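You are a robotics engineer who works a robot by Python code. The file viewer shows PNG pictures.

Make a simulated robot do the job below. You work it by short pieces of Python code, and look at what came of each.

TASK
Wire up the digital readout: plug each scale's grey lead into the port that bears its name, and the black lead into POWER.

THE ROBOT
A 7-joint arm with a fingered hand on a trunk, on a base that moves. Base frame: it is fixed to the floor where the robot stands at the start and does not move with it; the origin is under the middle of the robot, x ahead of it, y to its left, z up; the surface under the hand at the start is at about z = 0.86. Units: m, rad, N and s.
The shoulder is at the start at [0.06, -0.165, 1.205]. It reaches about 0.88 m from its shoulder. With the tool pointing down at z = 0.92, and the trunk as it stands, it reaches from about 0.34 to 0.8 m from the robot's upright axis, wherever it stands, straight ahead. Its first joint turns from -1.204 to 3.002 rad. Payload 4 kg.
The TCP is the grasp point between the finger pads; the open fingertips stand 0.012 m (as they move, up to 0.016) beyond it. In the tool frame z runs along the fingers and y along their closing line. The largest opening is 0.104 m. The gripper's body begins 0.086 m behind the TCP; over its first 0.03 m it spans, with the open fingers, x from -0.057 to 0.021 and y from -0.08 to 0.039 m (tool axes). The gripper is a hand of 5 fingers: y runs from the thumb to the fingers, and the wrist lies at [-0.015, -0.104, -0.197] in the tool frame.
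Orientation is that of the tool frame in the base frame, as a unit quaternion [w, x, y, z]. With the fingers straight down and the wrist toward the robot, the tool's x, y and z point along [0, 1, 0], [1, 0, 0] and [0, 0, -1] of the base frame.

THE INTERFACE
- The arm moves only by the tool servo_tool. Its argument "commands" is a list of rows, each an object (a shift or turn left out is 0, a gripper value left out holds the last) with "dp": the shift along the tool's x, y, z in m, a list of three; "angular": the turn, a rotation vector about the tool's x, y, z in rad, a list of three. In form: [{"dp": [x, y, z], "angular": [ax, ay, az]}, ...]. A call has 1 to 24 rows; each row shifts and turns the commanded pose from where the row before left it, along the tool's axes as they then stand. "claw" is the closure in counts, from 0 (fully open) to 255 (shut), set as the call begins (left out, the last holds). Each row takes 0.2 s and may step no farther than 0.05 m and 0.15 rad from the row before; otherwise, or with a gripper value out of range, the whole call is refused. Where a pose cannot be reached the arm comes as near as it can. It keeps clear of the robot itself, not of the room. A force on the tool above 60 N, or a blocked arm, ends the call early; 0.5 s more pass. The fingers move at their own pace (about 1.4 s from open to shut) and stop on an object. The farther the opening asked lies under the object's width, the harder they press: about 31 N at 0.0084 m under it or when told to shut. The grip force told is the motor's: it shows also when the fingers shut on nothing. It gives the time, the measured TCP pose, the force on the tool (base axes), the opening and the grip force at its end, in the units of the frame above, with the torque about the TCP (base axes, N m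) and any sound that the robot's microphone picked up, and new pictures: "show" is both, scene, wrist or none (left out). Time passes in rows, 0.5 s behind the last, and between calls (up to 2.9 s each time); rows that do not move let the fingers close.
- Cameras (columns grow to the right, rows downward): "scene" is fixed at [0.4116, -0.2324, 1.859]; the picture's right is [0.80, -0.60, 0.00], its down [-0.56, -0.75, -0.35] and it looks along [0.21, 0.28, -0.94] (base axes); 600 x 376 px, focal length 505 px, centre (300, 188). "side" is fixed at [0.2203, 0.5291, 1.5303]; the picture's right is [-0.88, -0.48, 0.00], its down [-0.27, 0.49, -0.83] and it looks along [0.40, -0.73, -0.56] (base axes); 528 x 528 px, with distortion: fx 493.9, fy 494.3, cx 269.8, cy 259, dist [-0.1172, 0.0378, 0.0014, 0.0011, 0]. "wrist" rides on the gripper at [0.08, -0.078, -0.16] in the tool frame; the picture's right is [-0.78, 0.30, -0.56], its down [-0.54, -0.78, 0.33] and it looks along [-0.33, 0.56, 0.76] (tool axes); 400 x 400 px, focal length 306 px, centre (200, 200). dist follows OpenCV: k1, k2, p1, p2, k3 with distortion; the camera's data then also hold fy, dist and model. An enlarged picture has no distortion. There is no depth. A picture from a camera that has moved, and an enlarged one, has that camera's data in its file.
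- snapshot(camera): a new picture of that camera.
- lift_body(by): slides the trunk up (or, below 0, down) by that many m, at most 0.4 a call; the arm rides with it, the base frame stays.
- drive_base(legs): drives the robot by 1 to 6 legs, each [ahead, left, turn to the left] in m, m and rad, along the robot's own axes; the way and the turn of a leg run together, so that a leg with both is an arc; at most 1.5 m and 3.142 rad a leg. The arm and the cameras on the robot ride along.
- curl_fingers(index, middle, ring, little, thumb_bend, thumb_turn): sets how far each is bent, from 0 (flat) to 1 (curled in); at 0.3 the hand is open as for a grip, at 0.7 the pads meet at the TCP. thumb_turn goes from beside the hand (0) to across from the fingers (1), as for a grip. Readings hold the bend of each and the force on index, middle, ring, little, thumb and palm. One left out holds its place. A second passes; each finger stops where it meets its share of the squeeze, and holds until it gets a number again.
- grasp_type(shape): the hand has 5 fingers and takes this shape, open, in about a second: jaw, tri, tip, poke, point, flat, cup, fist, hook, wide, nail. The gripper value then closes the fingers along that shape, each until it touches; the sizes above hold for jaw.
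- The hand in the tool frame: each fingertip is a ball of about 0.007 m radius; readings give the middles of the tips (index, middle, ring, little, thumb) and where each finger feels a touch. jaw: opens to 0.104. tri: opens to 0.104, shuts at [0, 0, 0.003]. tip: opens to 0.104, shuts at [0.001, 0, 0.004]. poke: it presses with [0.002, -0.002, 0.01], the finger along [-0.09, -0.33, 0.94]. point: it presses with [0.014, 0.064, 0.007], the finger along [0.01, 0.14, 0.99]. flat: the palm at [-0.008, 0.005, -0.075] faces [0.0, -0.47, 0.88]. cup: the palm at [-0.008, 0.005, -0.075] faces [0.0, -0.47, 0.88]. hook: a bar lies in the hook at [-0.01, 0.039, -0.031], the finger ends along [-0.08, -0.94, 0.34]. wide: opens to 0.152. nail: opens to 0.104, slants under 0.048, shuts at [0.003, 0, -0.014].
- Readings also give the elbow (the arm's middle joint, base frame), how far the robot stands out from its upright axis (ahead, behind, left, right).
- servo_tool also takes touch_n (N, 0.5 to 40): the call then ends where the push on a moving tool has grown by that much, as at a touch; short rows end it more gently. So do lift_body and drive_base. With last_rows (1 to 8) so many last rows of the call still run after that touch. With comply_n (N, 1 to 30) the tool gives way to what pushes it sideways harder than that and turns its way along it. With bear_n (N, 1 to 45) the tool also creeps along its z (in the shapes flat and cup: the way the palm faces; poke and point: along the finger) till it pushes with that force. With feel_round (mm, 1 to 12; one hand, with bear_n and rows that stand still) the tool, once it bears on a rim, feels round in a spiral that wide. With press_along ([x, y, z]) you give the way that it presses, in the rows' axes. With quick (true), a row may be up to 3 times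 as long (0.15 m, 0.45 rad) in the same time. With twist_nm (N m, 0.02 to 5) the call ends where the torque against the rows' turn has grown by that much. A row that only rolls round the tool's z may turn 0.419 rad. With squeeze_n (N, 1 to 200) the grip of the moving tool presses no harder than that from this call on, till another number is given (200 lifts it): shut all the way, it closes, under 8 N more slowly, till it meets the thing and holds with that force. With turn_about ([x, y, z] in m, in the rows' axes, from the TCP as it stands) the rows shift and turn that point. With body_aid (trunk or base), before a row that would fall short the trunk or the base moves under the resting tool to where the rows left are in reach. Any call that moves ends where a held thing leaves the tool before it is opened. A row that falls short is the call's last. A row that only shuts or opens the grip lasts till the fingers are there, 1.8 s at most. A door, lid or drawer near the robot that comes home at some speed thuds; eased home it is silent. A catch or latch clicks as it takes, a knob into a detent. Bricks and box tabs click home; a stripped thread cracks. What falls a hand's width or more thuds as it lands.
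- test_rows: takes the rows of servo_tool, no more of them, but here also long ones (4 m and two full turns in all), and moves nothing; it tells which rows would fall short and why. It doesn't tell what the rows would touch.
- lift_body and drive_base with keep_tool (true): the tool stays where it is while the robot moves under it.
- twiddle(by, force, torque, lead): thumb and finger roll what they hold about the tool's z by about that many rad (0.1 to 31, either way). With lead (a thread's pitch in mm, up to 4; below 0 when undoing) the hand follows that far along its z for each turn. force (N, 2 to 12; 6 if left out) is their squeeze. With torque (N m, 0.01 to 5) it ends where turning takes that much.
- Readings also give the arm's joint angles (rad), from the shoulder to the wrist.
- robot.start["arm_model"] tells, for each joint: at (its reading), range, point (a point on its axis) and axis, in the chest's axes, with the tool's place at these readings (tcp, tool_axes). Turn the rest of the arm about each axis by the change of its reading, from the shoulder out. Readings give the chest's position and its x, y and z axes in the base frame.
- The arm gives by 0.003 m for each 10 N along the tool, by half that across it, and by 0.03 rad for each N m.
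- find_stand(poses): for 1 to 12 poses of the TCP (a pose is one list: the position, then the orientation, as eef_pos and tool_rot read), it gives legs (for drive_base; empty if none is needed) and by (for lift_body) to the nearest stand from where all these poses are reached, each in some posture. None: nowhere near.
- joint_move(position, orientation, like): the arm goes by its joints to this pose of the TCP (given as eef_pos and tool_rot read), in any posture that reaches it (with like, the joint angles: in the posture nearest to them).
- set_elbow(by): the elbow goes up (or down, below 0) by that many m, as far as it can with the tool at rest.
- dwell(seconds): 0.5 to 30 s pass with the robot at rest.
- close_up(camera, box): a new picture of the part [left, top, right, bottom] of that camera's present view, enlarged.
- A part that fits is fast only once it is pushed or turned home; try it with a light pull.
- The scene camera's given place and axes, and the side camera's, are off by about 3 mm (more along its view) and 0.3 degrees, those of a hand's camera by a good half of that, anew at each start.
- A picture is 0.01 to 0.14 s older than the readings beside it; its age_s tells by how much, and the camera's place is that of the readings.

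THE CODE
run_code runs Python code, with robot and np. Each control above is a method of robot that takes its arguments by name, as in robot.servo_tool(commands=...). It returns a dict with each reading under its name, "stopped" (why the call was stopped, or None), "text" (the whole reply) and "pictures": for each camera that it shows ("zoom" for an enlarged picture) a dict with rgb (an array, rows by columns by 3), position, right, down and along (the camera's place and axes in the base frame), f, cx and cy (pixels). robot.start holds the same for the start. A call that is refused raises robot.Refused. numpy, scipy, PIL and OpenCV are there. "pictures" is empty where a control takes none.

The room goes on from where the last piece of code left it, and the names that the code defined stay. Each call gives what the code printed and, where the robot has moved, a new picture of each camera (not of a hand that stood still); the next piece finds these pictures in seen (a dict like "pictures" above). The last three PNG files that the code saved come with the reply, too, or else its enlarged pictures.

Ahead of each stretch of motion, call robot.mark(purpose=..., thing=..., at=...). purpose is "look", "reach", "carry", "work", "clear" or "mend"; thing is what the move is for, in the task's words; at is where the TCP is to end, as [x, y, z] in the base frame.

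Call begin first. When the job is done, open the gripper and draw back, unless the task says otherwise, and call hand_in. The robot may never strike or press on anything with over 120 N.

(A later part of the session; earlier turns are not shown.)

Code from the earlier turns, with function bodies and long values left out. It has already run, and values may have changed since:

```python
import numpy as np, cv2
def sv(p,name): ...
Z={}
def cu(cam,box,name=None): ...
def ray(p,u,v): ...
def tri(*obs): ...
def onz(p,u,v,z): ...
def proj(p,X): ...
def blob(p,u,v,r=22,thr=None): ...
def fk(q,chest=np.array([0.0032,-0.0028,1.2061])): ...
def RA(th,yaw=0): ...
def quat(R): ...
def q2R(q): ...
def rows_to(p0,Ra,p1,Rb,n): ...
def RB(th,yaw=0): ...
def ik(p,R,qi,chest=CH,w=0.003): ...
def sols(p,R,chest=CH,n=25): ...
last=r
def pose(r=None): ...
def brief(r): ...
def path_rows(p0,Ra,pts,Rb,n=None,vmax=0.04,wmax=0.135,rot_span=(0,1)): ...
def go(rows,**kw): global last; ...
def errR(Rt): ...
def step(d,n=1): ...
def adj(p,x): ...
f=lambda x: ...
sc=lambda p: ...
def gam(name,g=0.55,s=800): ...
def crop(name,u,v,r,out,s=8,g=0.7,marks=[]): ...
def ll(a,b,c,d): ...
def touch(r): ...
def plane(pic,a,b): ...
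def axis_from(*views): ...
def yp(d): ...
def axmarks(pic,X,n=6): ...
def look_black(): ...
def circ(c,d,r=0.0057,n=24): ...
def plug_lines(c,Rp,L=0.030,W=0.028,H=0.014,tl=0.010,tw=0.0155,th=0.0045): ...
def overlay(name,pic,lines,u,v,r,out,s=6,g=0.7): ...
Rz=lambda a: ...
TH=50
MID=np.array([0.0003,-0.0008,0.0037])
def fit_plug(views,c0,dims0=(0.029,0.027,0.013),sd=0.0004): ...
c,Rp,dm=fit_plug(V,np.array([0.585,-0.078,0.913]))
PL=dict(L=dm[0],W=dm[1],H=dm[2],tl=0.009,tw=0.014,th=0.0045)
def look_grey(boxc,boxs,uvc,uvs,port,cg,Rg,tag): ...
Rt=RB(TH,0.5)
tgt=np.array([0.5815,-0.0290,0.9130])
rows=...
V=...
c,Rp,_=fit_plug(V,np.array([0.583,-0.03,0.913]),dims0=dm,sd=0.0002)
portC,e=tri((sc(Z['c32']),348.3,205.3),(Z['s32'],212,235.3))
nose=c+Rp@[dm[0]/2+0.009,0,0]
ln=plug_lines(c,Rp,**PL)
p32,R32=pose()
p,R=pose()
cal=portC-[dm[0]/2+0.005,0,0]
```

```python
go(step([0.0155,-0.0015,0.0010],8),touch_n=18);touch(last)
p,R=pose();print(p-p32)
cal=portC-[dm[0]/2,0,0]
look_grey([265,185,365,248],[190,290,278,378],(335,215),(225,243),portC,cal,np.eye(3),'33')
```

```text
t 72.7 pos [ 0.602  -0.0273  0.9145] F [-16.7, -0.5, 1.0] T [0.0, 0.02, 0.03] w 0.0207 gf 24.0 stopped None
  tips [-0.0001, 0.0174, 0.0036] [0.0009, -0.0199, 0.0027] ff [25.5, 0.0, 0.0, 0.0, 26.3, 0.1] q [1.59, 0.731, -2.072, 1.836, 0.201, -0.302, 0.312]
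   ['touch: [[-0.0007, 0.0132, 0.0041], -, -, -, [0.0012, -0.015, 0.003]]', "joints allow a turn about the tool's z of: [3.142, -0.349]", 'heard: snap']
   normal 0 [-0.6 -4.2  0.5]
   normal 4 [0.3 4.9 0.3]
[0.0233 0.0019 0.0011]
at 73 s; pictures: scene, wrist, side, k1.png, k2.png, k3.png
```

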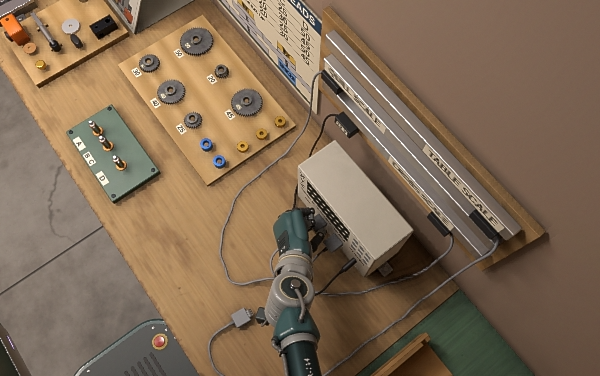

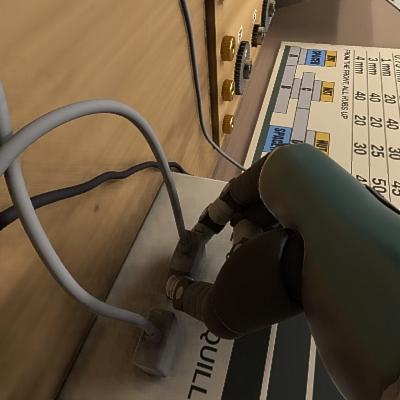

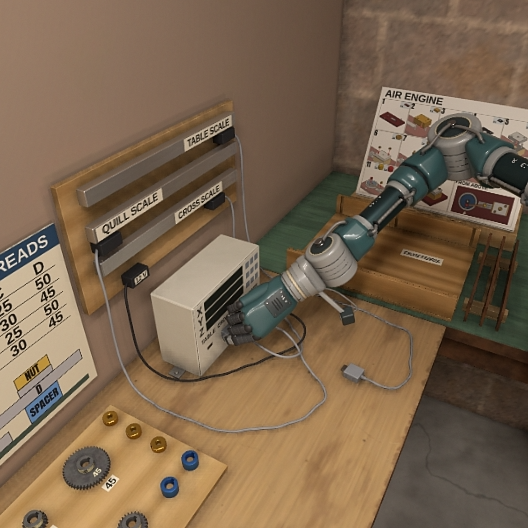

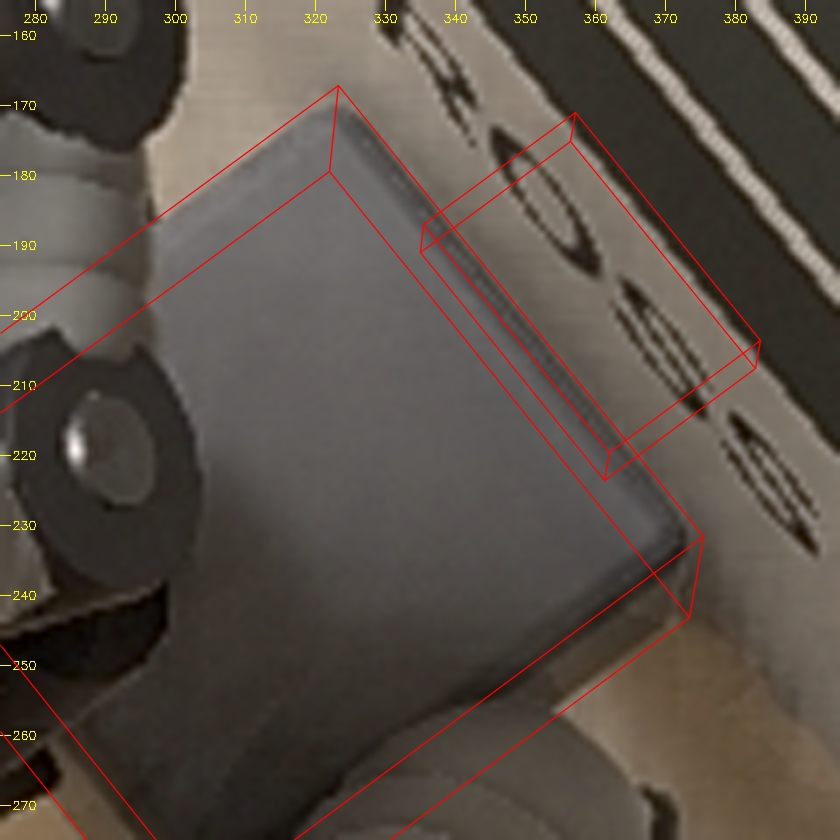

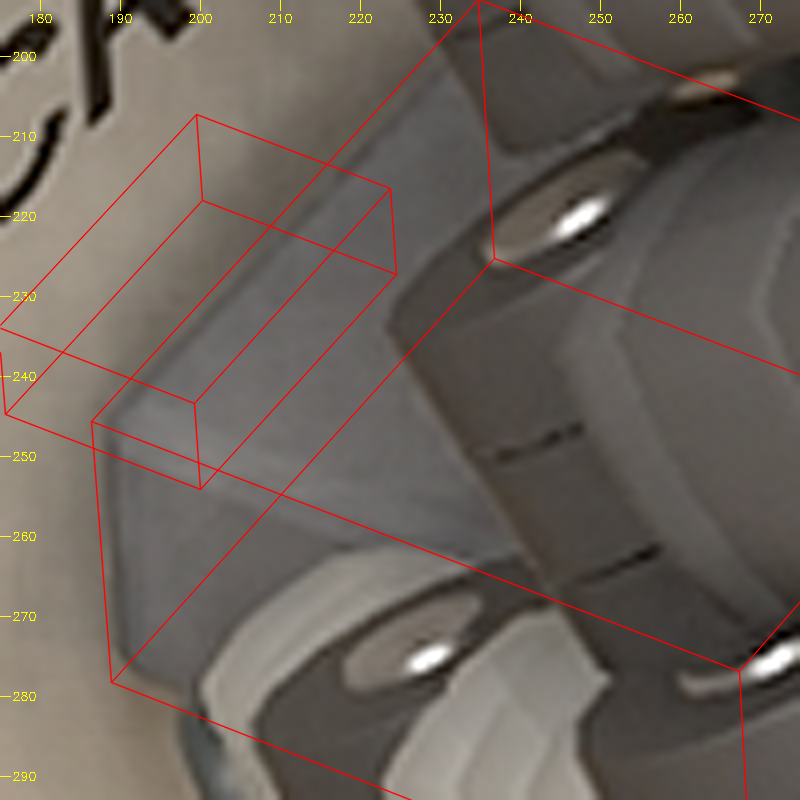

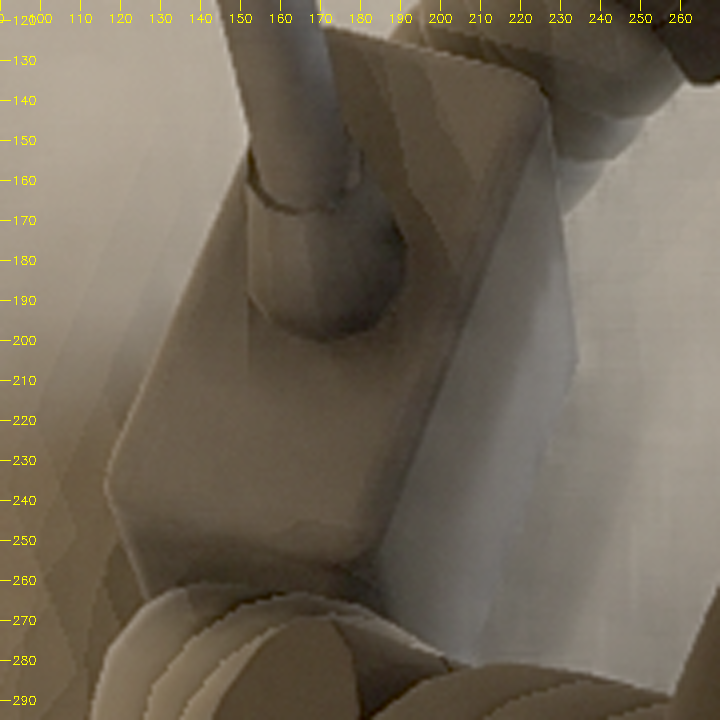

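```python
go(step([-0.0128,0.0015,-0.0012],4)+[{'dp':[0,0,0]}]*2);touch(last)
cu('side',[190,290,278,378],'s33');overlay('s33',Z['s33'],plug_lines(cal,np.eye(3),**PL),225,243,50,'k1',s=8)
cu('side',[295,350,383,438],'h3')
ct=np.array([0.3812,-0.0808,0.8693]);ln=plug_lines(ct,Rz(-5.5),**PL)
overlay('h3',Z['h3'],ln,345,135,85,'k2',s=5);overlay('c16',sc(Z['c16']),ln,240,295,65,'k3',s=6)
```

```text
t 74.0 pos [ 0.5997 -0.0274  0.9125] F [3.6, -0.6, 1.4] T [0.05, -0.04, -0.02] w 0.0208 gf 24.0 stopped None
  tips [-0.0001, 0.0174, 0.0036] [-0.0012, -0.0186, 0.0026] ff [24.0, 0.0, 0.0, 0.0, 24.5, 0.0] q [1.566, 0.749, -2.046, 1.868, 0.175, -0.344, 0.311]
   ['mean force: [2.14, -0.7, 1.84]', 'touch: [[0.0002, 0.0128, 0.0053], -, -, -, [-0.0013, -0.0154, 0.0024]]', "joints allow a turn about the tool's z of: [3.142, -0.524]"]
   normal 0 [ 0.3 -4.6  1.7]
   normal 4 [-0.1  3.2 -0.2]
at 74 s; pictures: scene, wrist, side, h3.png, k2.png, k3.png
```

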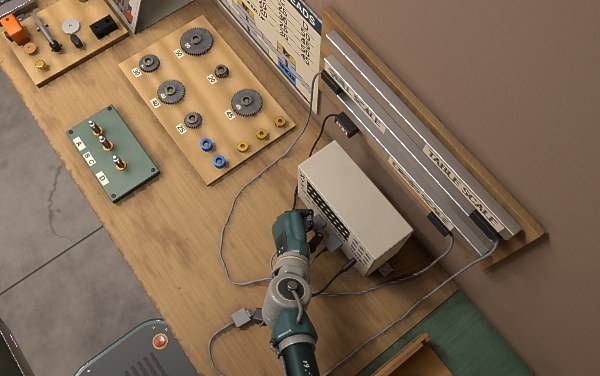

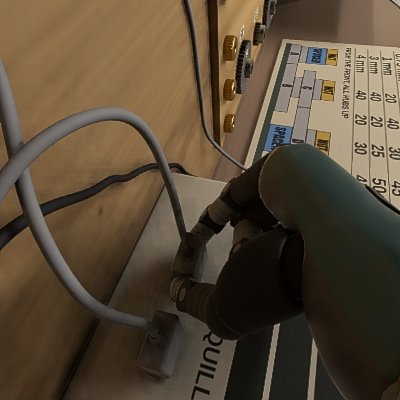

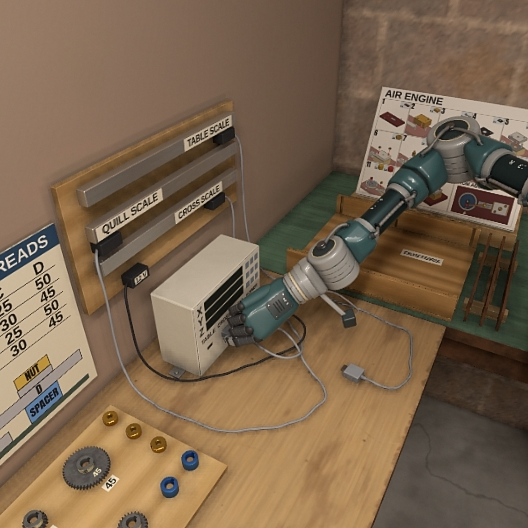

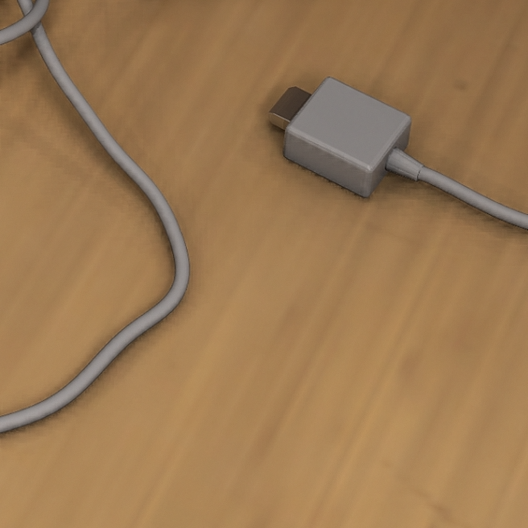

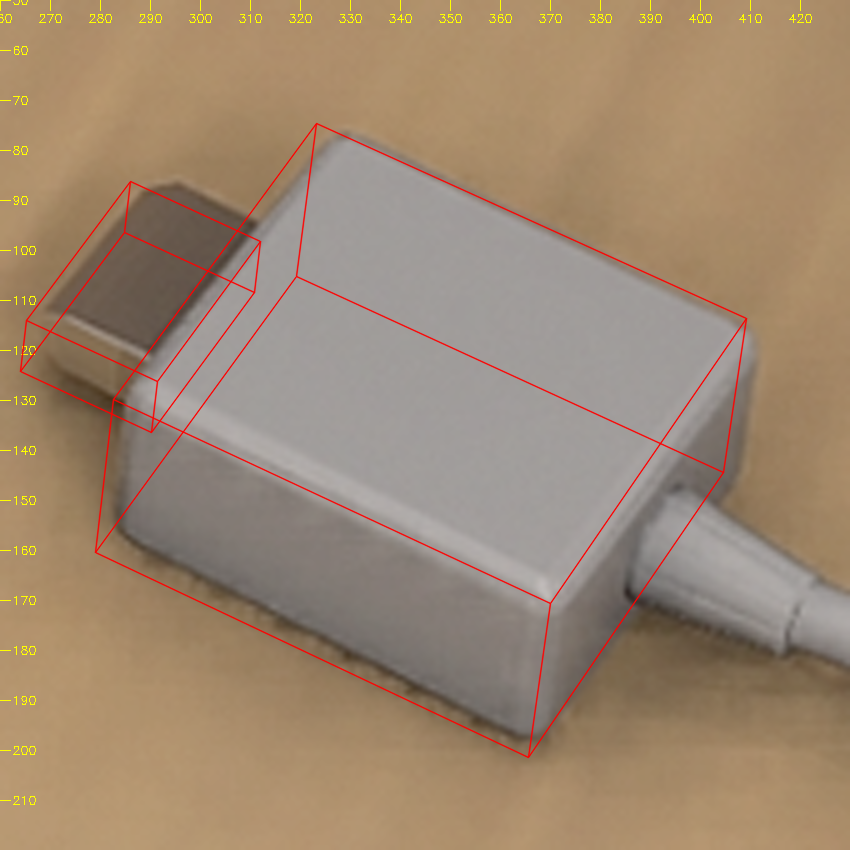

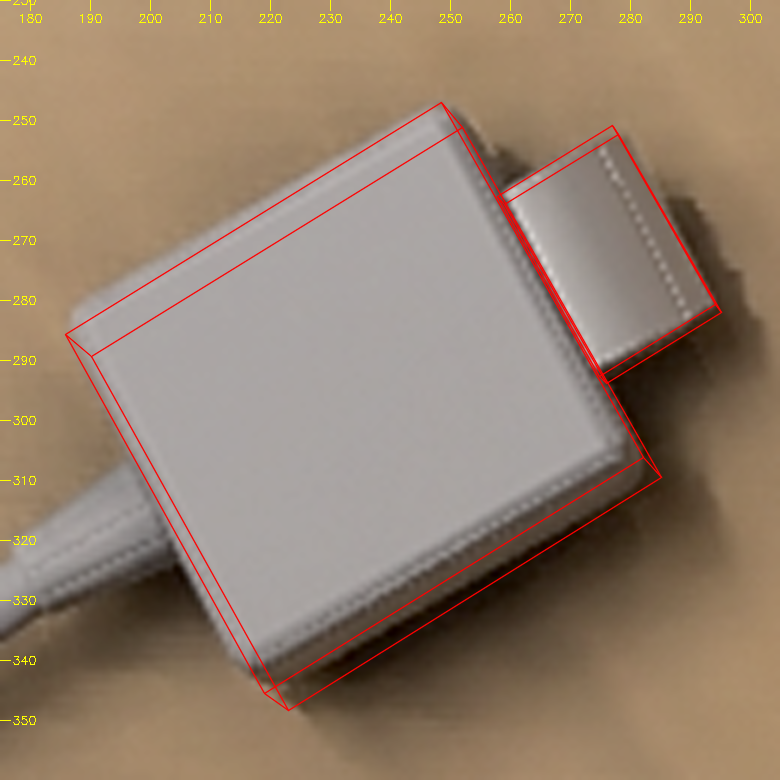

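```python
robot.mark(purpose='clear',thing='CROSS scale plug',at=[0.5995,-0.027,0.914])
go(step([0.002,0.0008,0.001])+[{'dp':[0,0,0]}]*2,claw=176)
ct=np.array([0.3808,-0.0802,0.8693])
p,R=pose()
Rt=RB(TH,-7.5)
G=ct+Rz(-7.5)@np.array([-0.004,0,0]);G[2]=0.8685
tgtT=G-Rt@MID;print(tgtT)
rowsT=path_rows(p,R,[p+[-0.015,0.003,0.06],[0.45,-0.06,0.98],tgtT+[-0.002,0,0.07],tgtT+[0,0,0.008]],Rt,vmax=0.03,rot_span=(0.2,0.85))
print(len(rowsT),robot.test_rows(commands=rowsT+[{'dp':(Rt.T@[0,0,-0.012]).tolist()}])['text'])
cu('side',[190,290,278,378],'s33');overlay('s33',Z['s33'],plug_lines(cal,np.eye(3),**PL),225,243,50,'k1',s=8);cu('scene',[265,185,365,248],'c33');gam('c33',g=.7,s=1000)
```

```text
t 75.1 pos [ 0.5967 -0.026   0.9123] F [0.6, 0.3, -0.7] T [0.01, 0.02, 0.03] w 0.0338 gf 0.1 stopped None
  tips [-0.0003, 0.0221, 0.0044] [-0.002, -0.0262, 0.0024] ff [0.0, 0.0, 0.0, 0.0, 0.0, 0.0] q [1.571, 0.744, -2.051, 1.868, 0.182, -0.34, 0.311]
   ['mean force: [0.34, -0.7, 0.08]', "joints allow a turn about the tool's z of: [3.142, -0.524]"]
[ 0.3743 -0.0785  0.8711]
13 would fall short: row 9, 10 (row 9: joint 4 at its end (1 is at the shoulder); short by 0.01 m and 0.0 rad; another posture of the arm reaches the last pose; with body_aid the robot looks for a place from which the rows are in reach)
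fingertips at the last pose, as now bent (base frame): [[0.383, -0.058, 0.864], [0.337, -0.077, 0.911], [0.342, -0.079, 0.929], [0.346, -0.082, 0.94], [0.376, -0.106, 0.867]]
at 75 s; pictures: scene, wrist, side, s33.png, k1.png, c33.png
```

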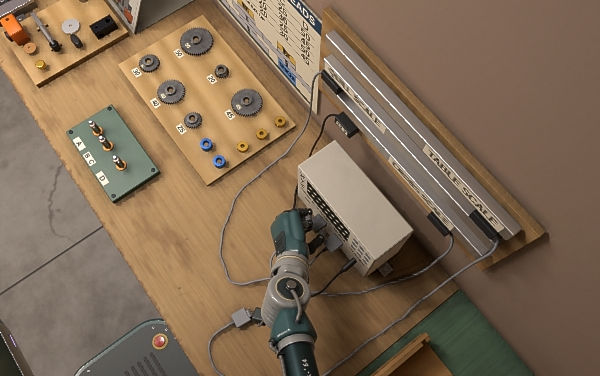

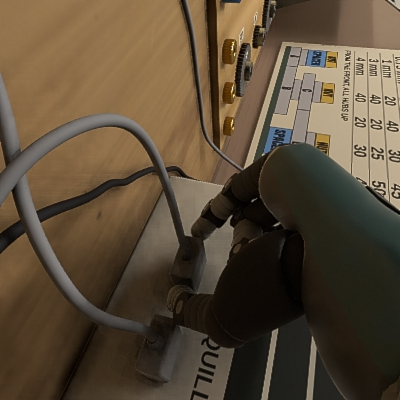

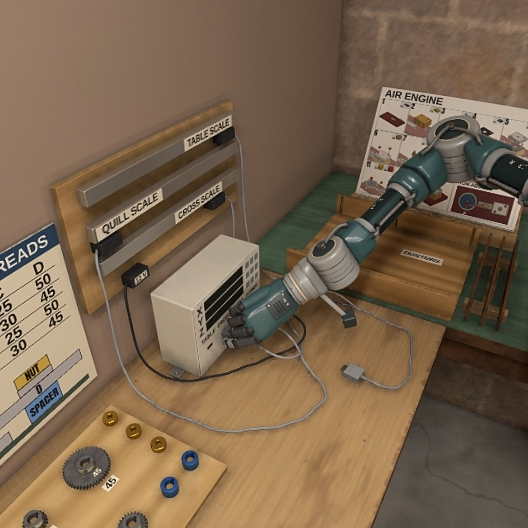

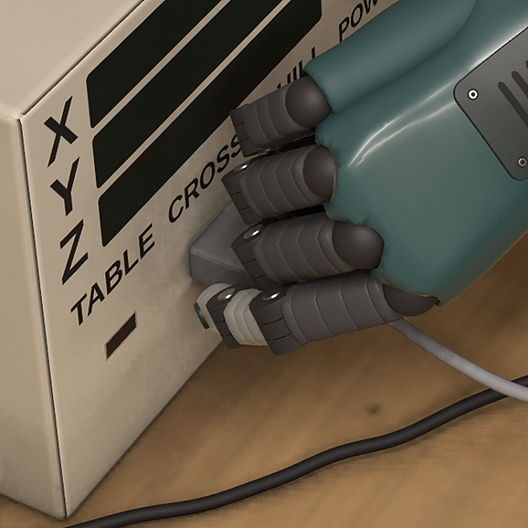

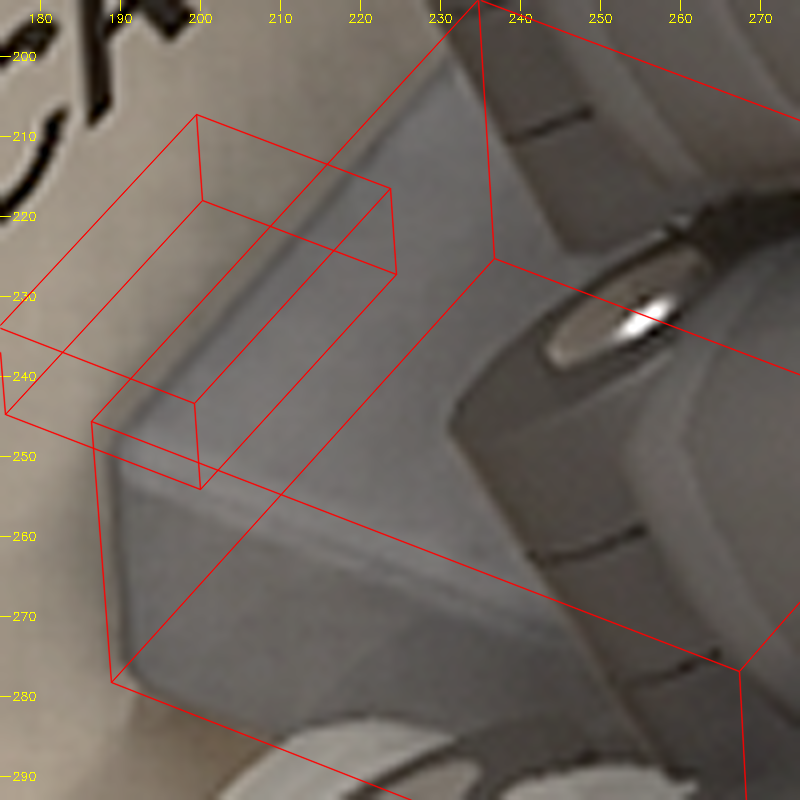

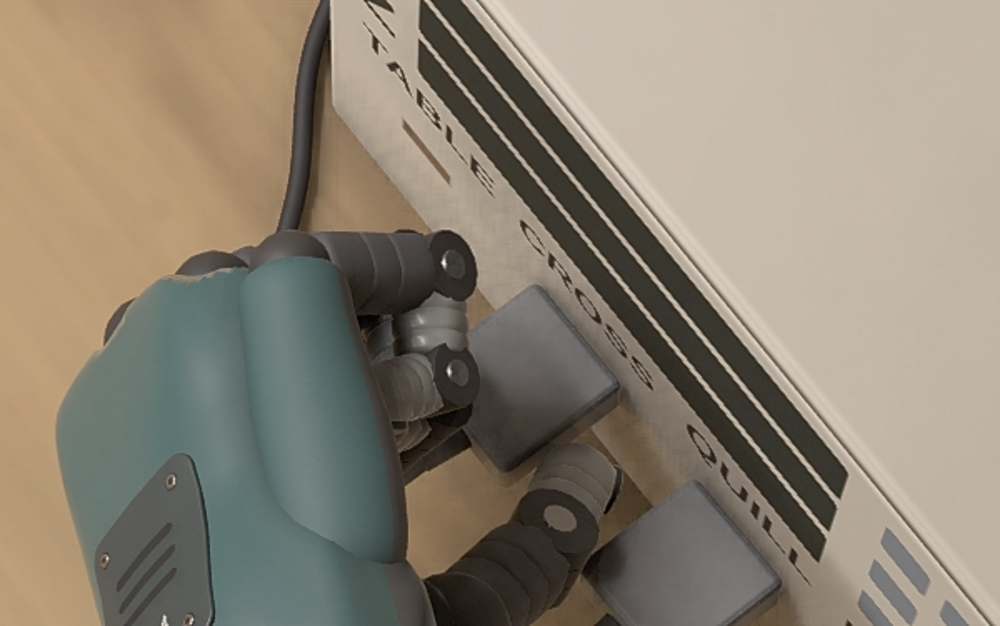

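```python
TH=45
Rt=RB(TH,-7.5)
tgtT=G-Rt@MID;print(tgtT)
rowsT=path_rows(p,R,[p+[-0.012,0.003,0.06],[0.46,-0.07,0.97],tgtT+[0.012,-0.002,0.04],tgtT+[0,0,0.008]],Rt,vmax=0.03,rot_span=(0.15,0.8))
t=robot.test_rows(commands=rowsT+[{'dp':(Rt.T@[0,0,-0.012]).tolist()}])['text'];print(len(rowsT),t)
if t.startswith('every'):
    robot.mark(purpose='reach',thing='TABLE scale plug',at=tgtT.tolist())
    go(rowsT[:],claw=165);print(errR(Rt),last['elbow'])
    cu('wrist',[130,190,260,320],'w40');cu('scene',[195,285,295,348],'c40')
    overlay('w40',Z['w40'],plug_lines(ct,Rz(-7.5),**PL),200,200,200,'k1',s=2,g=.55);gam('c40',g=.7)
```

```text
[ 0.3746 -0.0786  0.8713]
13 every row is in reach
fingertips at the last pose, as now bent (base frame): [[0.383, -0.059, 0.864], [0.341, -0.077, 0.915], [0.348, -0.08, 0.932], [0.353, -0.083, 0.943], [0.377, -0.106, 0.867]]
t 78.2 pos [ 0.3768 -0.0795  0.8802] F [0.4, -0.2, 0.1] T [0.02, 0.0, 0.0] w 0.0378 gf 0.0 stopped None
  tips [0.0003, 0.0258, 0.0041] [0.0012, -0.0263, 0.003] ff [0.1, 0.1, 0.1, 0.1, 0.0, 0.0] q [1.304, 1.098, -2.143, 2.501, -0.257, -0.829, 0.457]
   ["joints allow a turn about the tool's z of: [3.491, -3.665]"]
[-0.0217 -0.3708  0.3038] [0.2223, -0.4604, 1.1487]
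at 78 s; pictures: scene, wrist, side, w40.png, k1.png, c40.png
```

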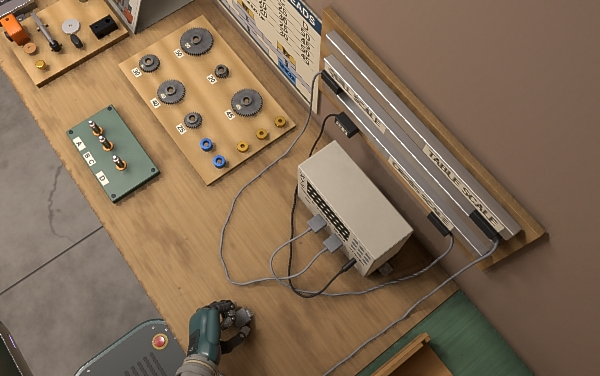

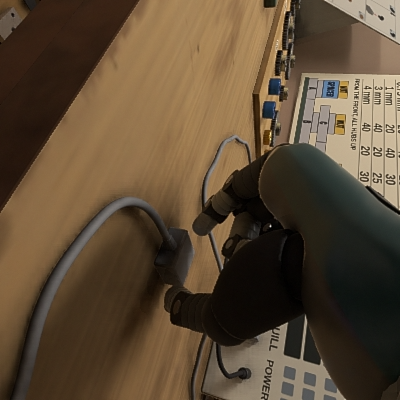

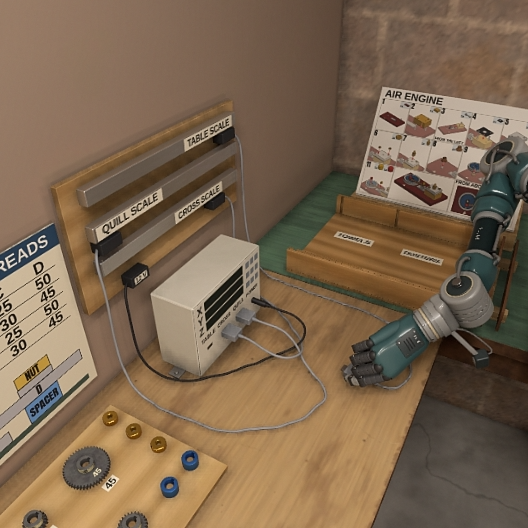

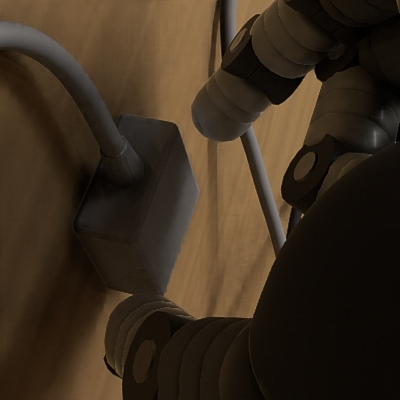

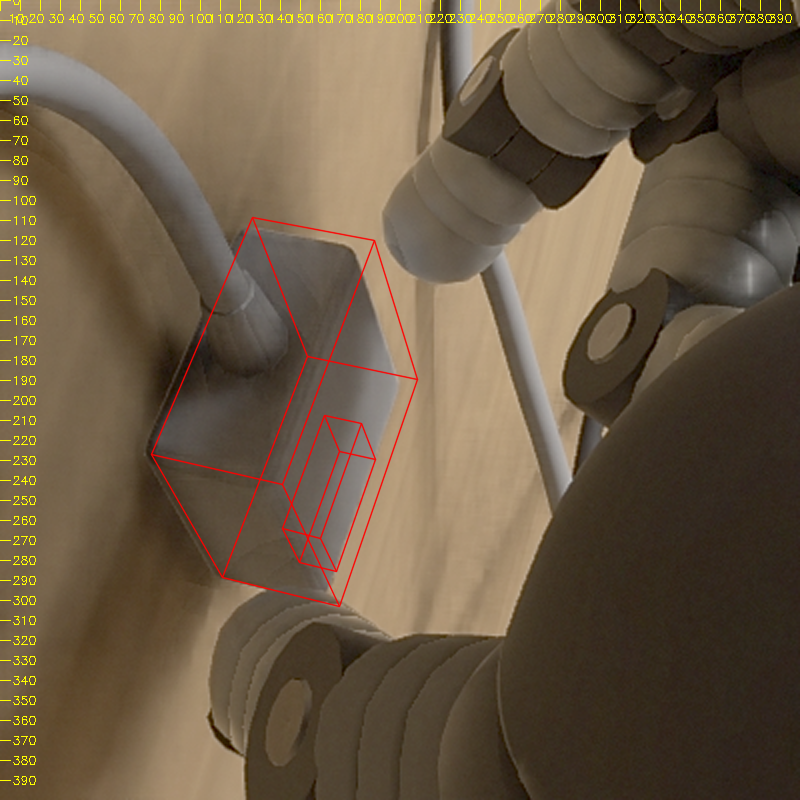

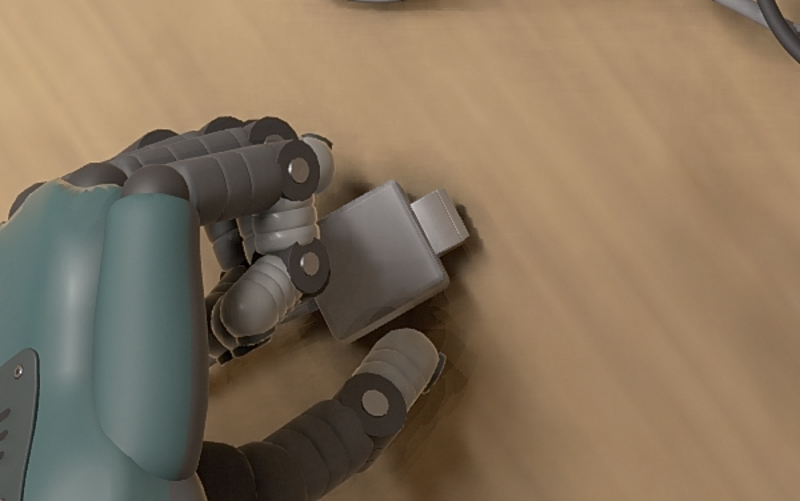

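```python
go(step([-0.0005,-0.0005,-0.005])+step([0,0,-0.008],4),touch_n=2)
go([{'dp':[0,0,0]}]*5,claw=255,squeeze_n=20);touch(last)
cu('wrist',[130,190,260,320],'w41');cu('scene',[195,285,295,348],'c41');gam('w41');gam('c41',g=.7)
p,R=pose()
Rt=RB(TH,0.3)
tgt=np.array([0.5815,0.0215,0.9125])
rows=path_rows(p,R,[p+[0.018,0,0.04],[0.44,-0.04,0.985],[0.51,0.03,0.975],[0.555,0.023,0.925],tgt],Rt,vmax=0.025,rot_span=(0.1,0.9))
print(len(rows),robot.test_rows(commands=rows)['text'])
```

```text
t 79.8 pos [ 0.3762 -0.0782  0.8702] F [-1.1, -0.3, -0.3] T [0.04, 0.0, -0.02] w 0.0376 gf 0.0 stopped stopped in row 5: the force on the tool changed by as much as was asked; the commanded pose now lies on the row's line, as far along as the tool got
  tips [-0.0001, 0.0248, 0.0037] [0.0001, -0.0271, 0.0023] ff [0.0, 0.1, 0.1, 0.0, 0.1, 0.0] q [1.271, 1.093, -2.14, 2.48, -0.291, -0.822, 0.469]
   ["joints allow a turn about the tool's z of: [3.665, -3.665]", "stopped in row 5: the force on the tool changed by as much as was asked; the commanded pose now lies on the row's line, as far along as the tool got"]
t 81.5 pos [ 0.3766 -0.0804  0.8695] F [0.0, -0.6, 4.7] T [0.04, -0.07, 0.0] w 0.0203 gf 19.5 stopped None
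  tips [-0.0003, 0.0163, 0.0036] [-0.0038, -0.0199, 0.0029] ff [23.6, 0.0, 0.0, 0.0, 19.1, 0.1] q [1.274, 1.098, -2.14, 2.478, -0.283, -0.812, 0.471]
   ['mean force: [0.94, 0.47, 3.74]', 'touch: [[0.0011, 0.0123, 0.0058], -, -, -, [-0.0027, -0.0159, 0.0026]]', "joints allow a turn about the tool's z of: [3.665, -3.665]"]
   normal 0 [ 1.4 -4.   2.2]
   normal 4 [ 1.1  4.  -0.3]
15 every row is in reach
fingertips at the last pose, as now bent (base frame): [[0.584, 0.037, 0.91], [0.547, 0.017, 0.96], [0.553, 0.015, 0.975], [0.558, 0.015, 0.987], [0.588, 0.001, 0.916]]
at 82 s; pictures: scene, wrist, side, w41.png, c41.png
```

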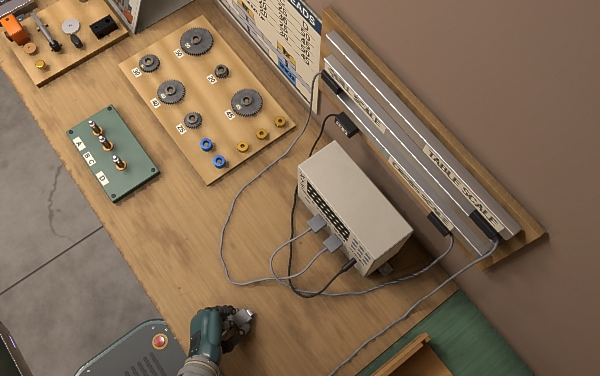

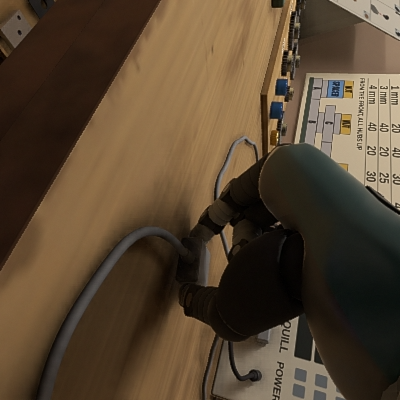

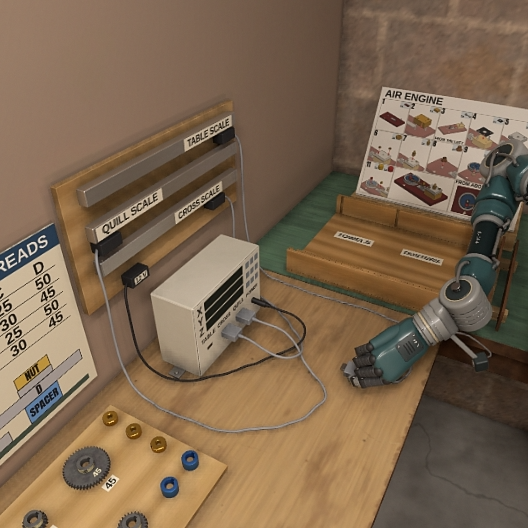

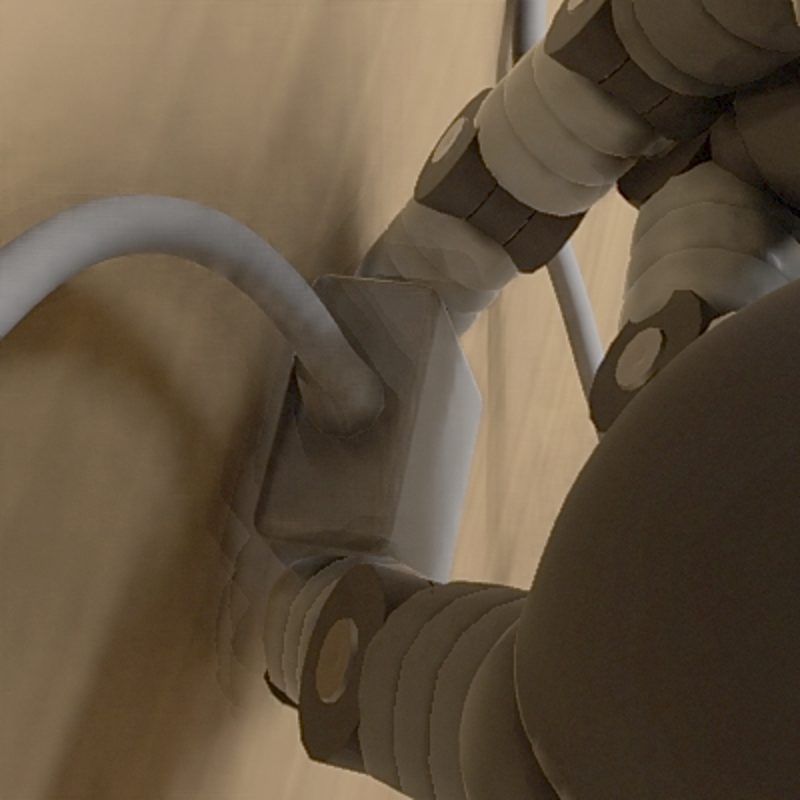

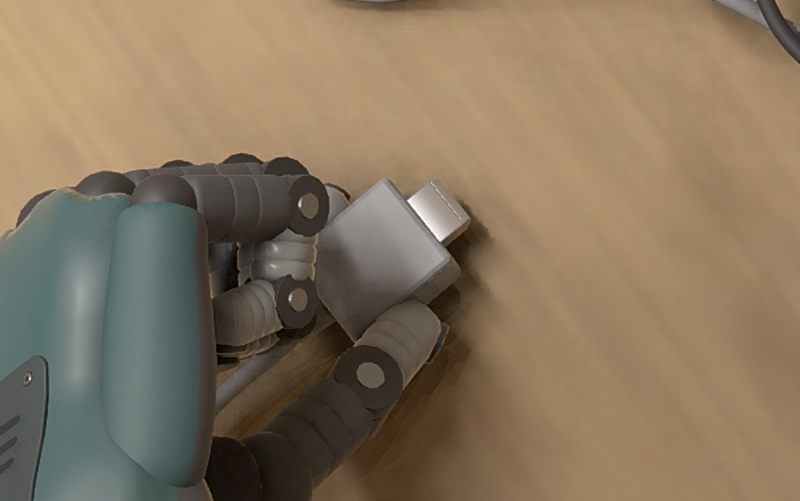

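```python
robot.mark(purpose='mend',thing='TABLE scale plug',at=[0.376,-0.079,0.871])
go(step([0,0.0005,0.0012])+[{'dp':[0,0,0]}]*2,claw=170)
cu('wrist',[130,190,260,320],'w41');cu('scene',[195,285,295,348],'c41');gam('w41');crop('c41',280,195,80,'k1',s=5)
```

```text
t 82.9 pos [ 0.3757 -0.0802  0.8707] F [-0.2, 0.5, 1.1] T [0.01, -0.02, 0.02] w 0.0348 gf 0.1 stopped None
  tips [-0.0005, 0.0236, 0.0034] [-0.0039, -0.0258, 0.0029] ff [0.1, 0.0, 0.1, 0.1, 0.0, 0.0] q [1.276, 1.094, -2.142, 2.482, -0.276, -0.819, 0.466]
   ['mean force: [0.23, -0.08, -0.32]', "joints allow a turn about the tool's z of: [3.665, -3.665]"]
at 83 s; pictures: scene, wrist, side, c41.png, w41.png, k1.png
```

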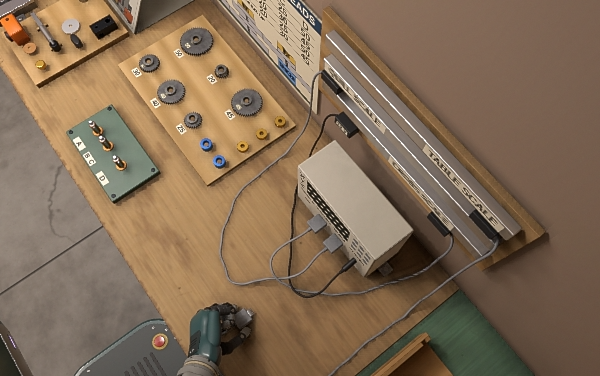

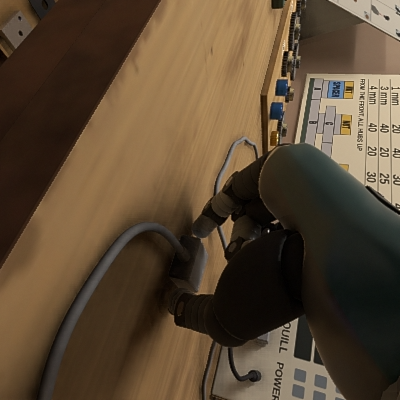

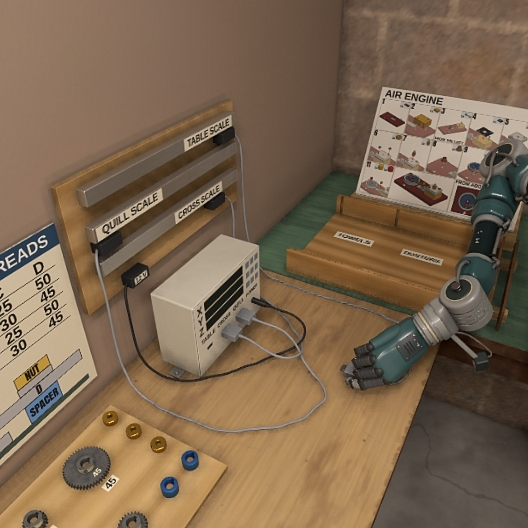

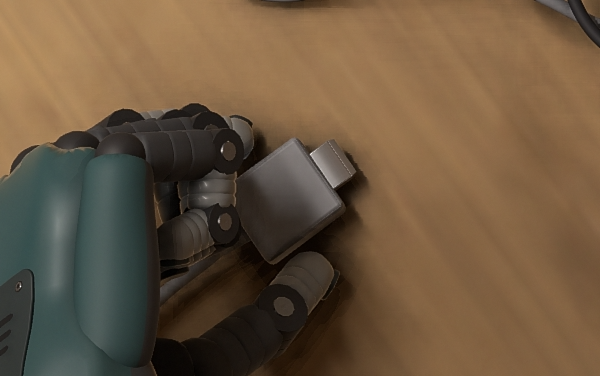

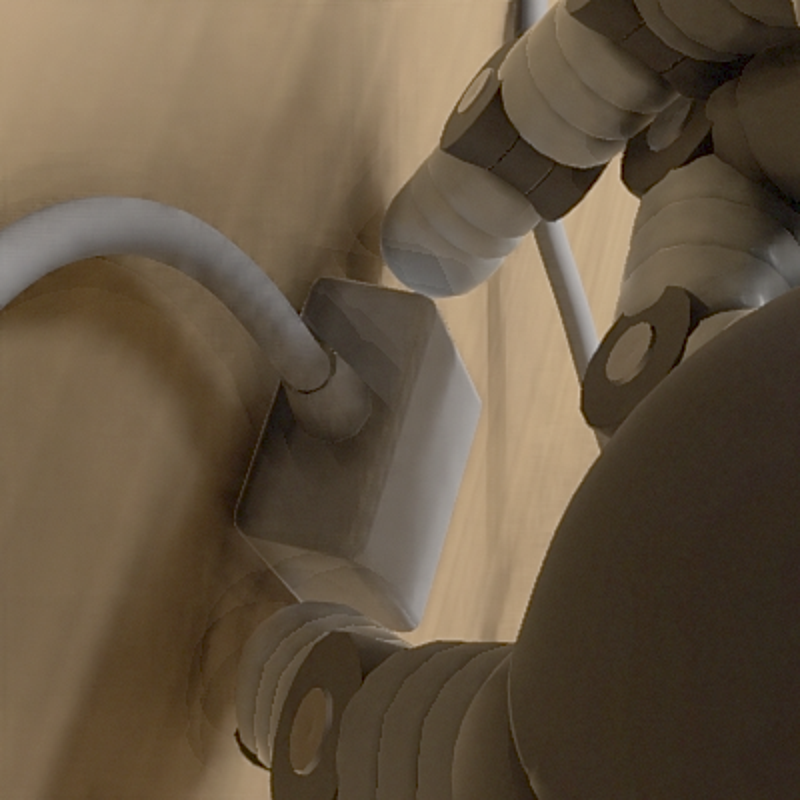

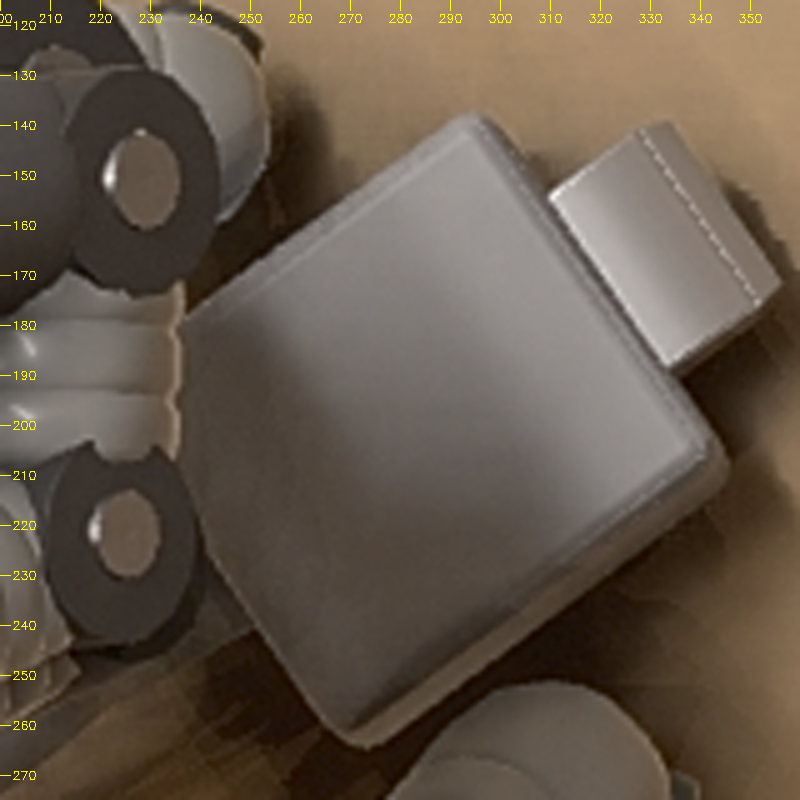

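```python
C4=sc(Z['c41'])
a,b=onz(C4,240,176.5,0.8757),onz(C4,290,140,0.8757);f1,f2=onz(C4,302,143,0.8757),onz(C4,341,198,0.8757);r1,r2=onz(C4,243,228,0.8757),onz(C4,264,259,0.8757)
yaw=np.mean([yp(b-a)[0],yp(np.cross(f1-f2,[0,0,1]))[0],yp(np.cross(r1-r2,[0,0,1]))[0]]);print(yp(b-a),yp(np.cross(f1-f2,[0,0,1])),yaw)
ex,ey=Rz(yaw)[:,0],Rz(yaw)[:,1]
cx2=((f1+f2)/2@ex+(r1+r2)/2@ex)/2;cy2=(a+b)/2@ey-0.0135
ct2=cx2*ex+cy2*ey;ct2[2]=0.8693;print(ct2)
p,R=pose()
# where the tips' midpoint is in the same picture
mid=(onz(C4,234,139,0.868)+onz(C4,310,275,0.870))/2;print(mid,p+R@MID)
Rt=RB(TH,yaw)
G=ct2+Rz(yaw)@np.array([-0.0035,0,0])
tgtT=G-Rt@MID;tgtT[2]=0.8712;print(tgtT,p)
go(path_rows(p,R,[tgtT],Rt,n=3)+[{'dp':[0,0,0]}],claw=158);print(errR(Rt))
cu('wrist',[130,190,260,320],'w42');cu('scene',[195,285,295,348],'c42');gam('w42');gam('c42',g=.7)
```

```text
(np.float64(-0.9), np.float64(0.0)) (np.float64(0.1), np.float64(-0.0)) -0.4666666666666666
[ 0.3825 -0.0823  0.8693]
[ 0.3783 -0.0814  0.869 ] [ 0.378  -0.0813  0.8679]
[ 0.3766 -0.0815  0.8712] [ 0.3757 -0.0802  0.8707]
t 84.0 pos [ 0.3779 -0.0824  0.872 ] F [-0.2, -0.7, 0.1] T [0.0, -0.01, -0.05] w 0.0402 gf 0.1 stopped None
  tips [0.0003, 0.0267, 0.0034] [0.0003, -0.028, 0.0027] ff [0.1, 0.0, 0.0, 0.1, 0.1, 0.0] q [1.333, 1.154, -2.168, 2.452, -0.26, -0.628, 0.396]
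   ["joints allow a turn about the tool's z of: [3.84, -3.491]"]
[ 0.0941 -0.2842 -0.362 ]
at 84 s; pictures: scene, wrist, side, w42.png, c42.png
```

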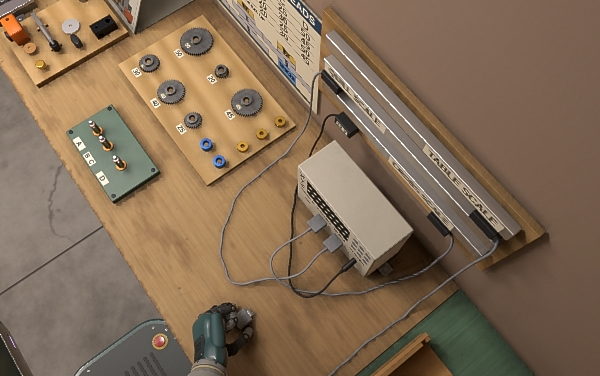

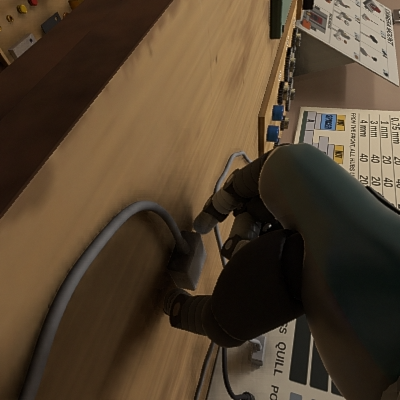

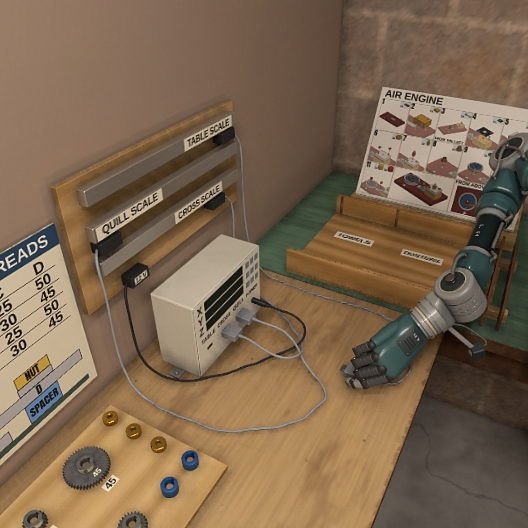

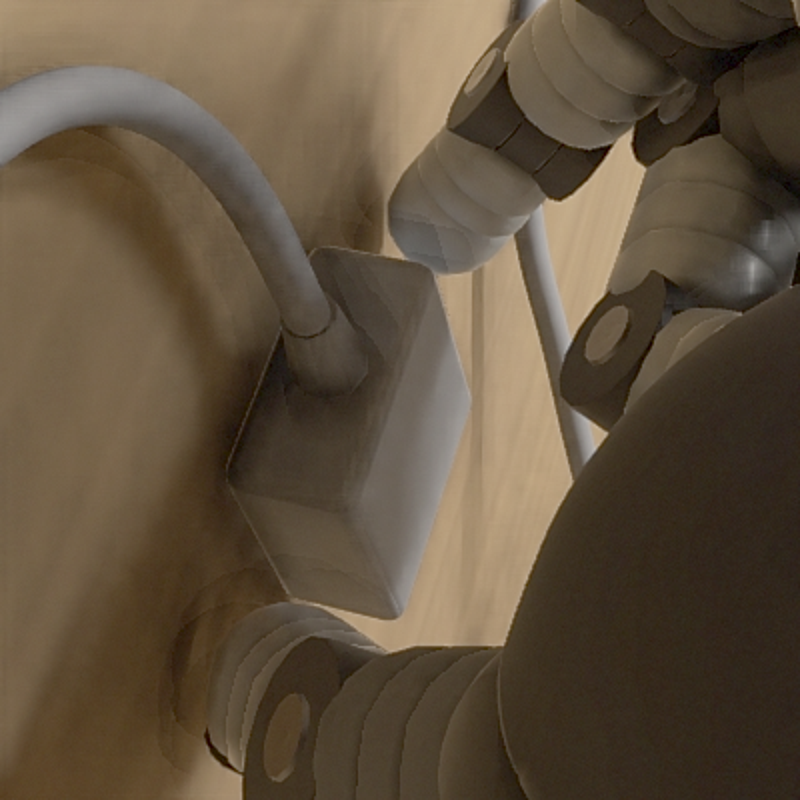

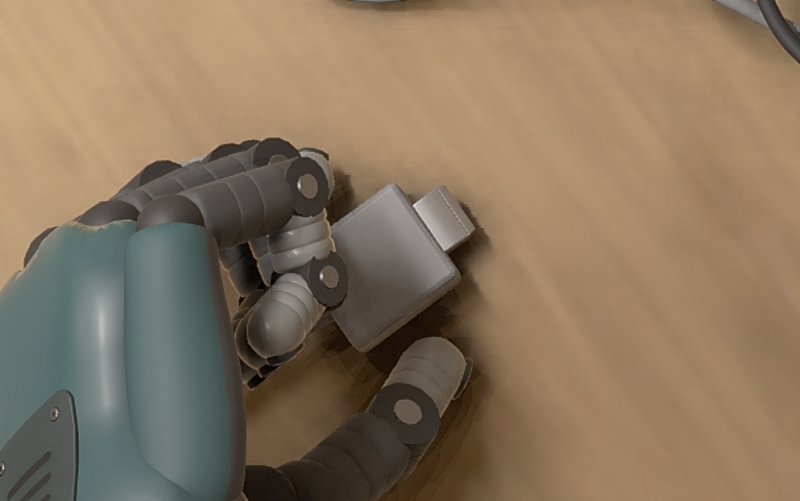

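```python
go(step([-0.0003,0.0003,-0.001])+[{'dp':[0,0,0]}]*4,claw=255,squeeze_n=12);touch(last)
cu('wrist',[130,190,260,320],'w42');cu('scene',[195,285,295,348],'c42');gam('w42');gam('c42',g=.7)
```

```text
t 85.5 pos [ 0.3786 -0.0808  0.8715] F [1.0, 0.0, 0.1] T [0.02, -0.01, -0.01] w 0.0251 gf 12.4 stopped None
  tips [0.0012, 0.018, 0.0039] [0.0, -0.0195, 0.0032] ff [11.0, 0.0, 0.0, 0.1, 11.0, 0.0] q [1.33, 1.148, -2.166, 2.452, -0.262, -0.635, 0.4]
   ['mean force: [-0.22, 0.0, 0.3]', 'touch: [[0.0003, 0.0142, 0.0044], -, -, -, [0.0005, -0.0139, 0.0028]]', "joints allow a turn about the tool's z of: [3.84, -3.491]"]
   normal 0 [-0.9 -3.8  0.5]
   normal 4 [ 0.5  5.6 -0.4]
at 85 s; pictures: scene, wrist, side, w42.png, c42.png
```

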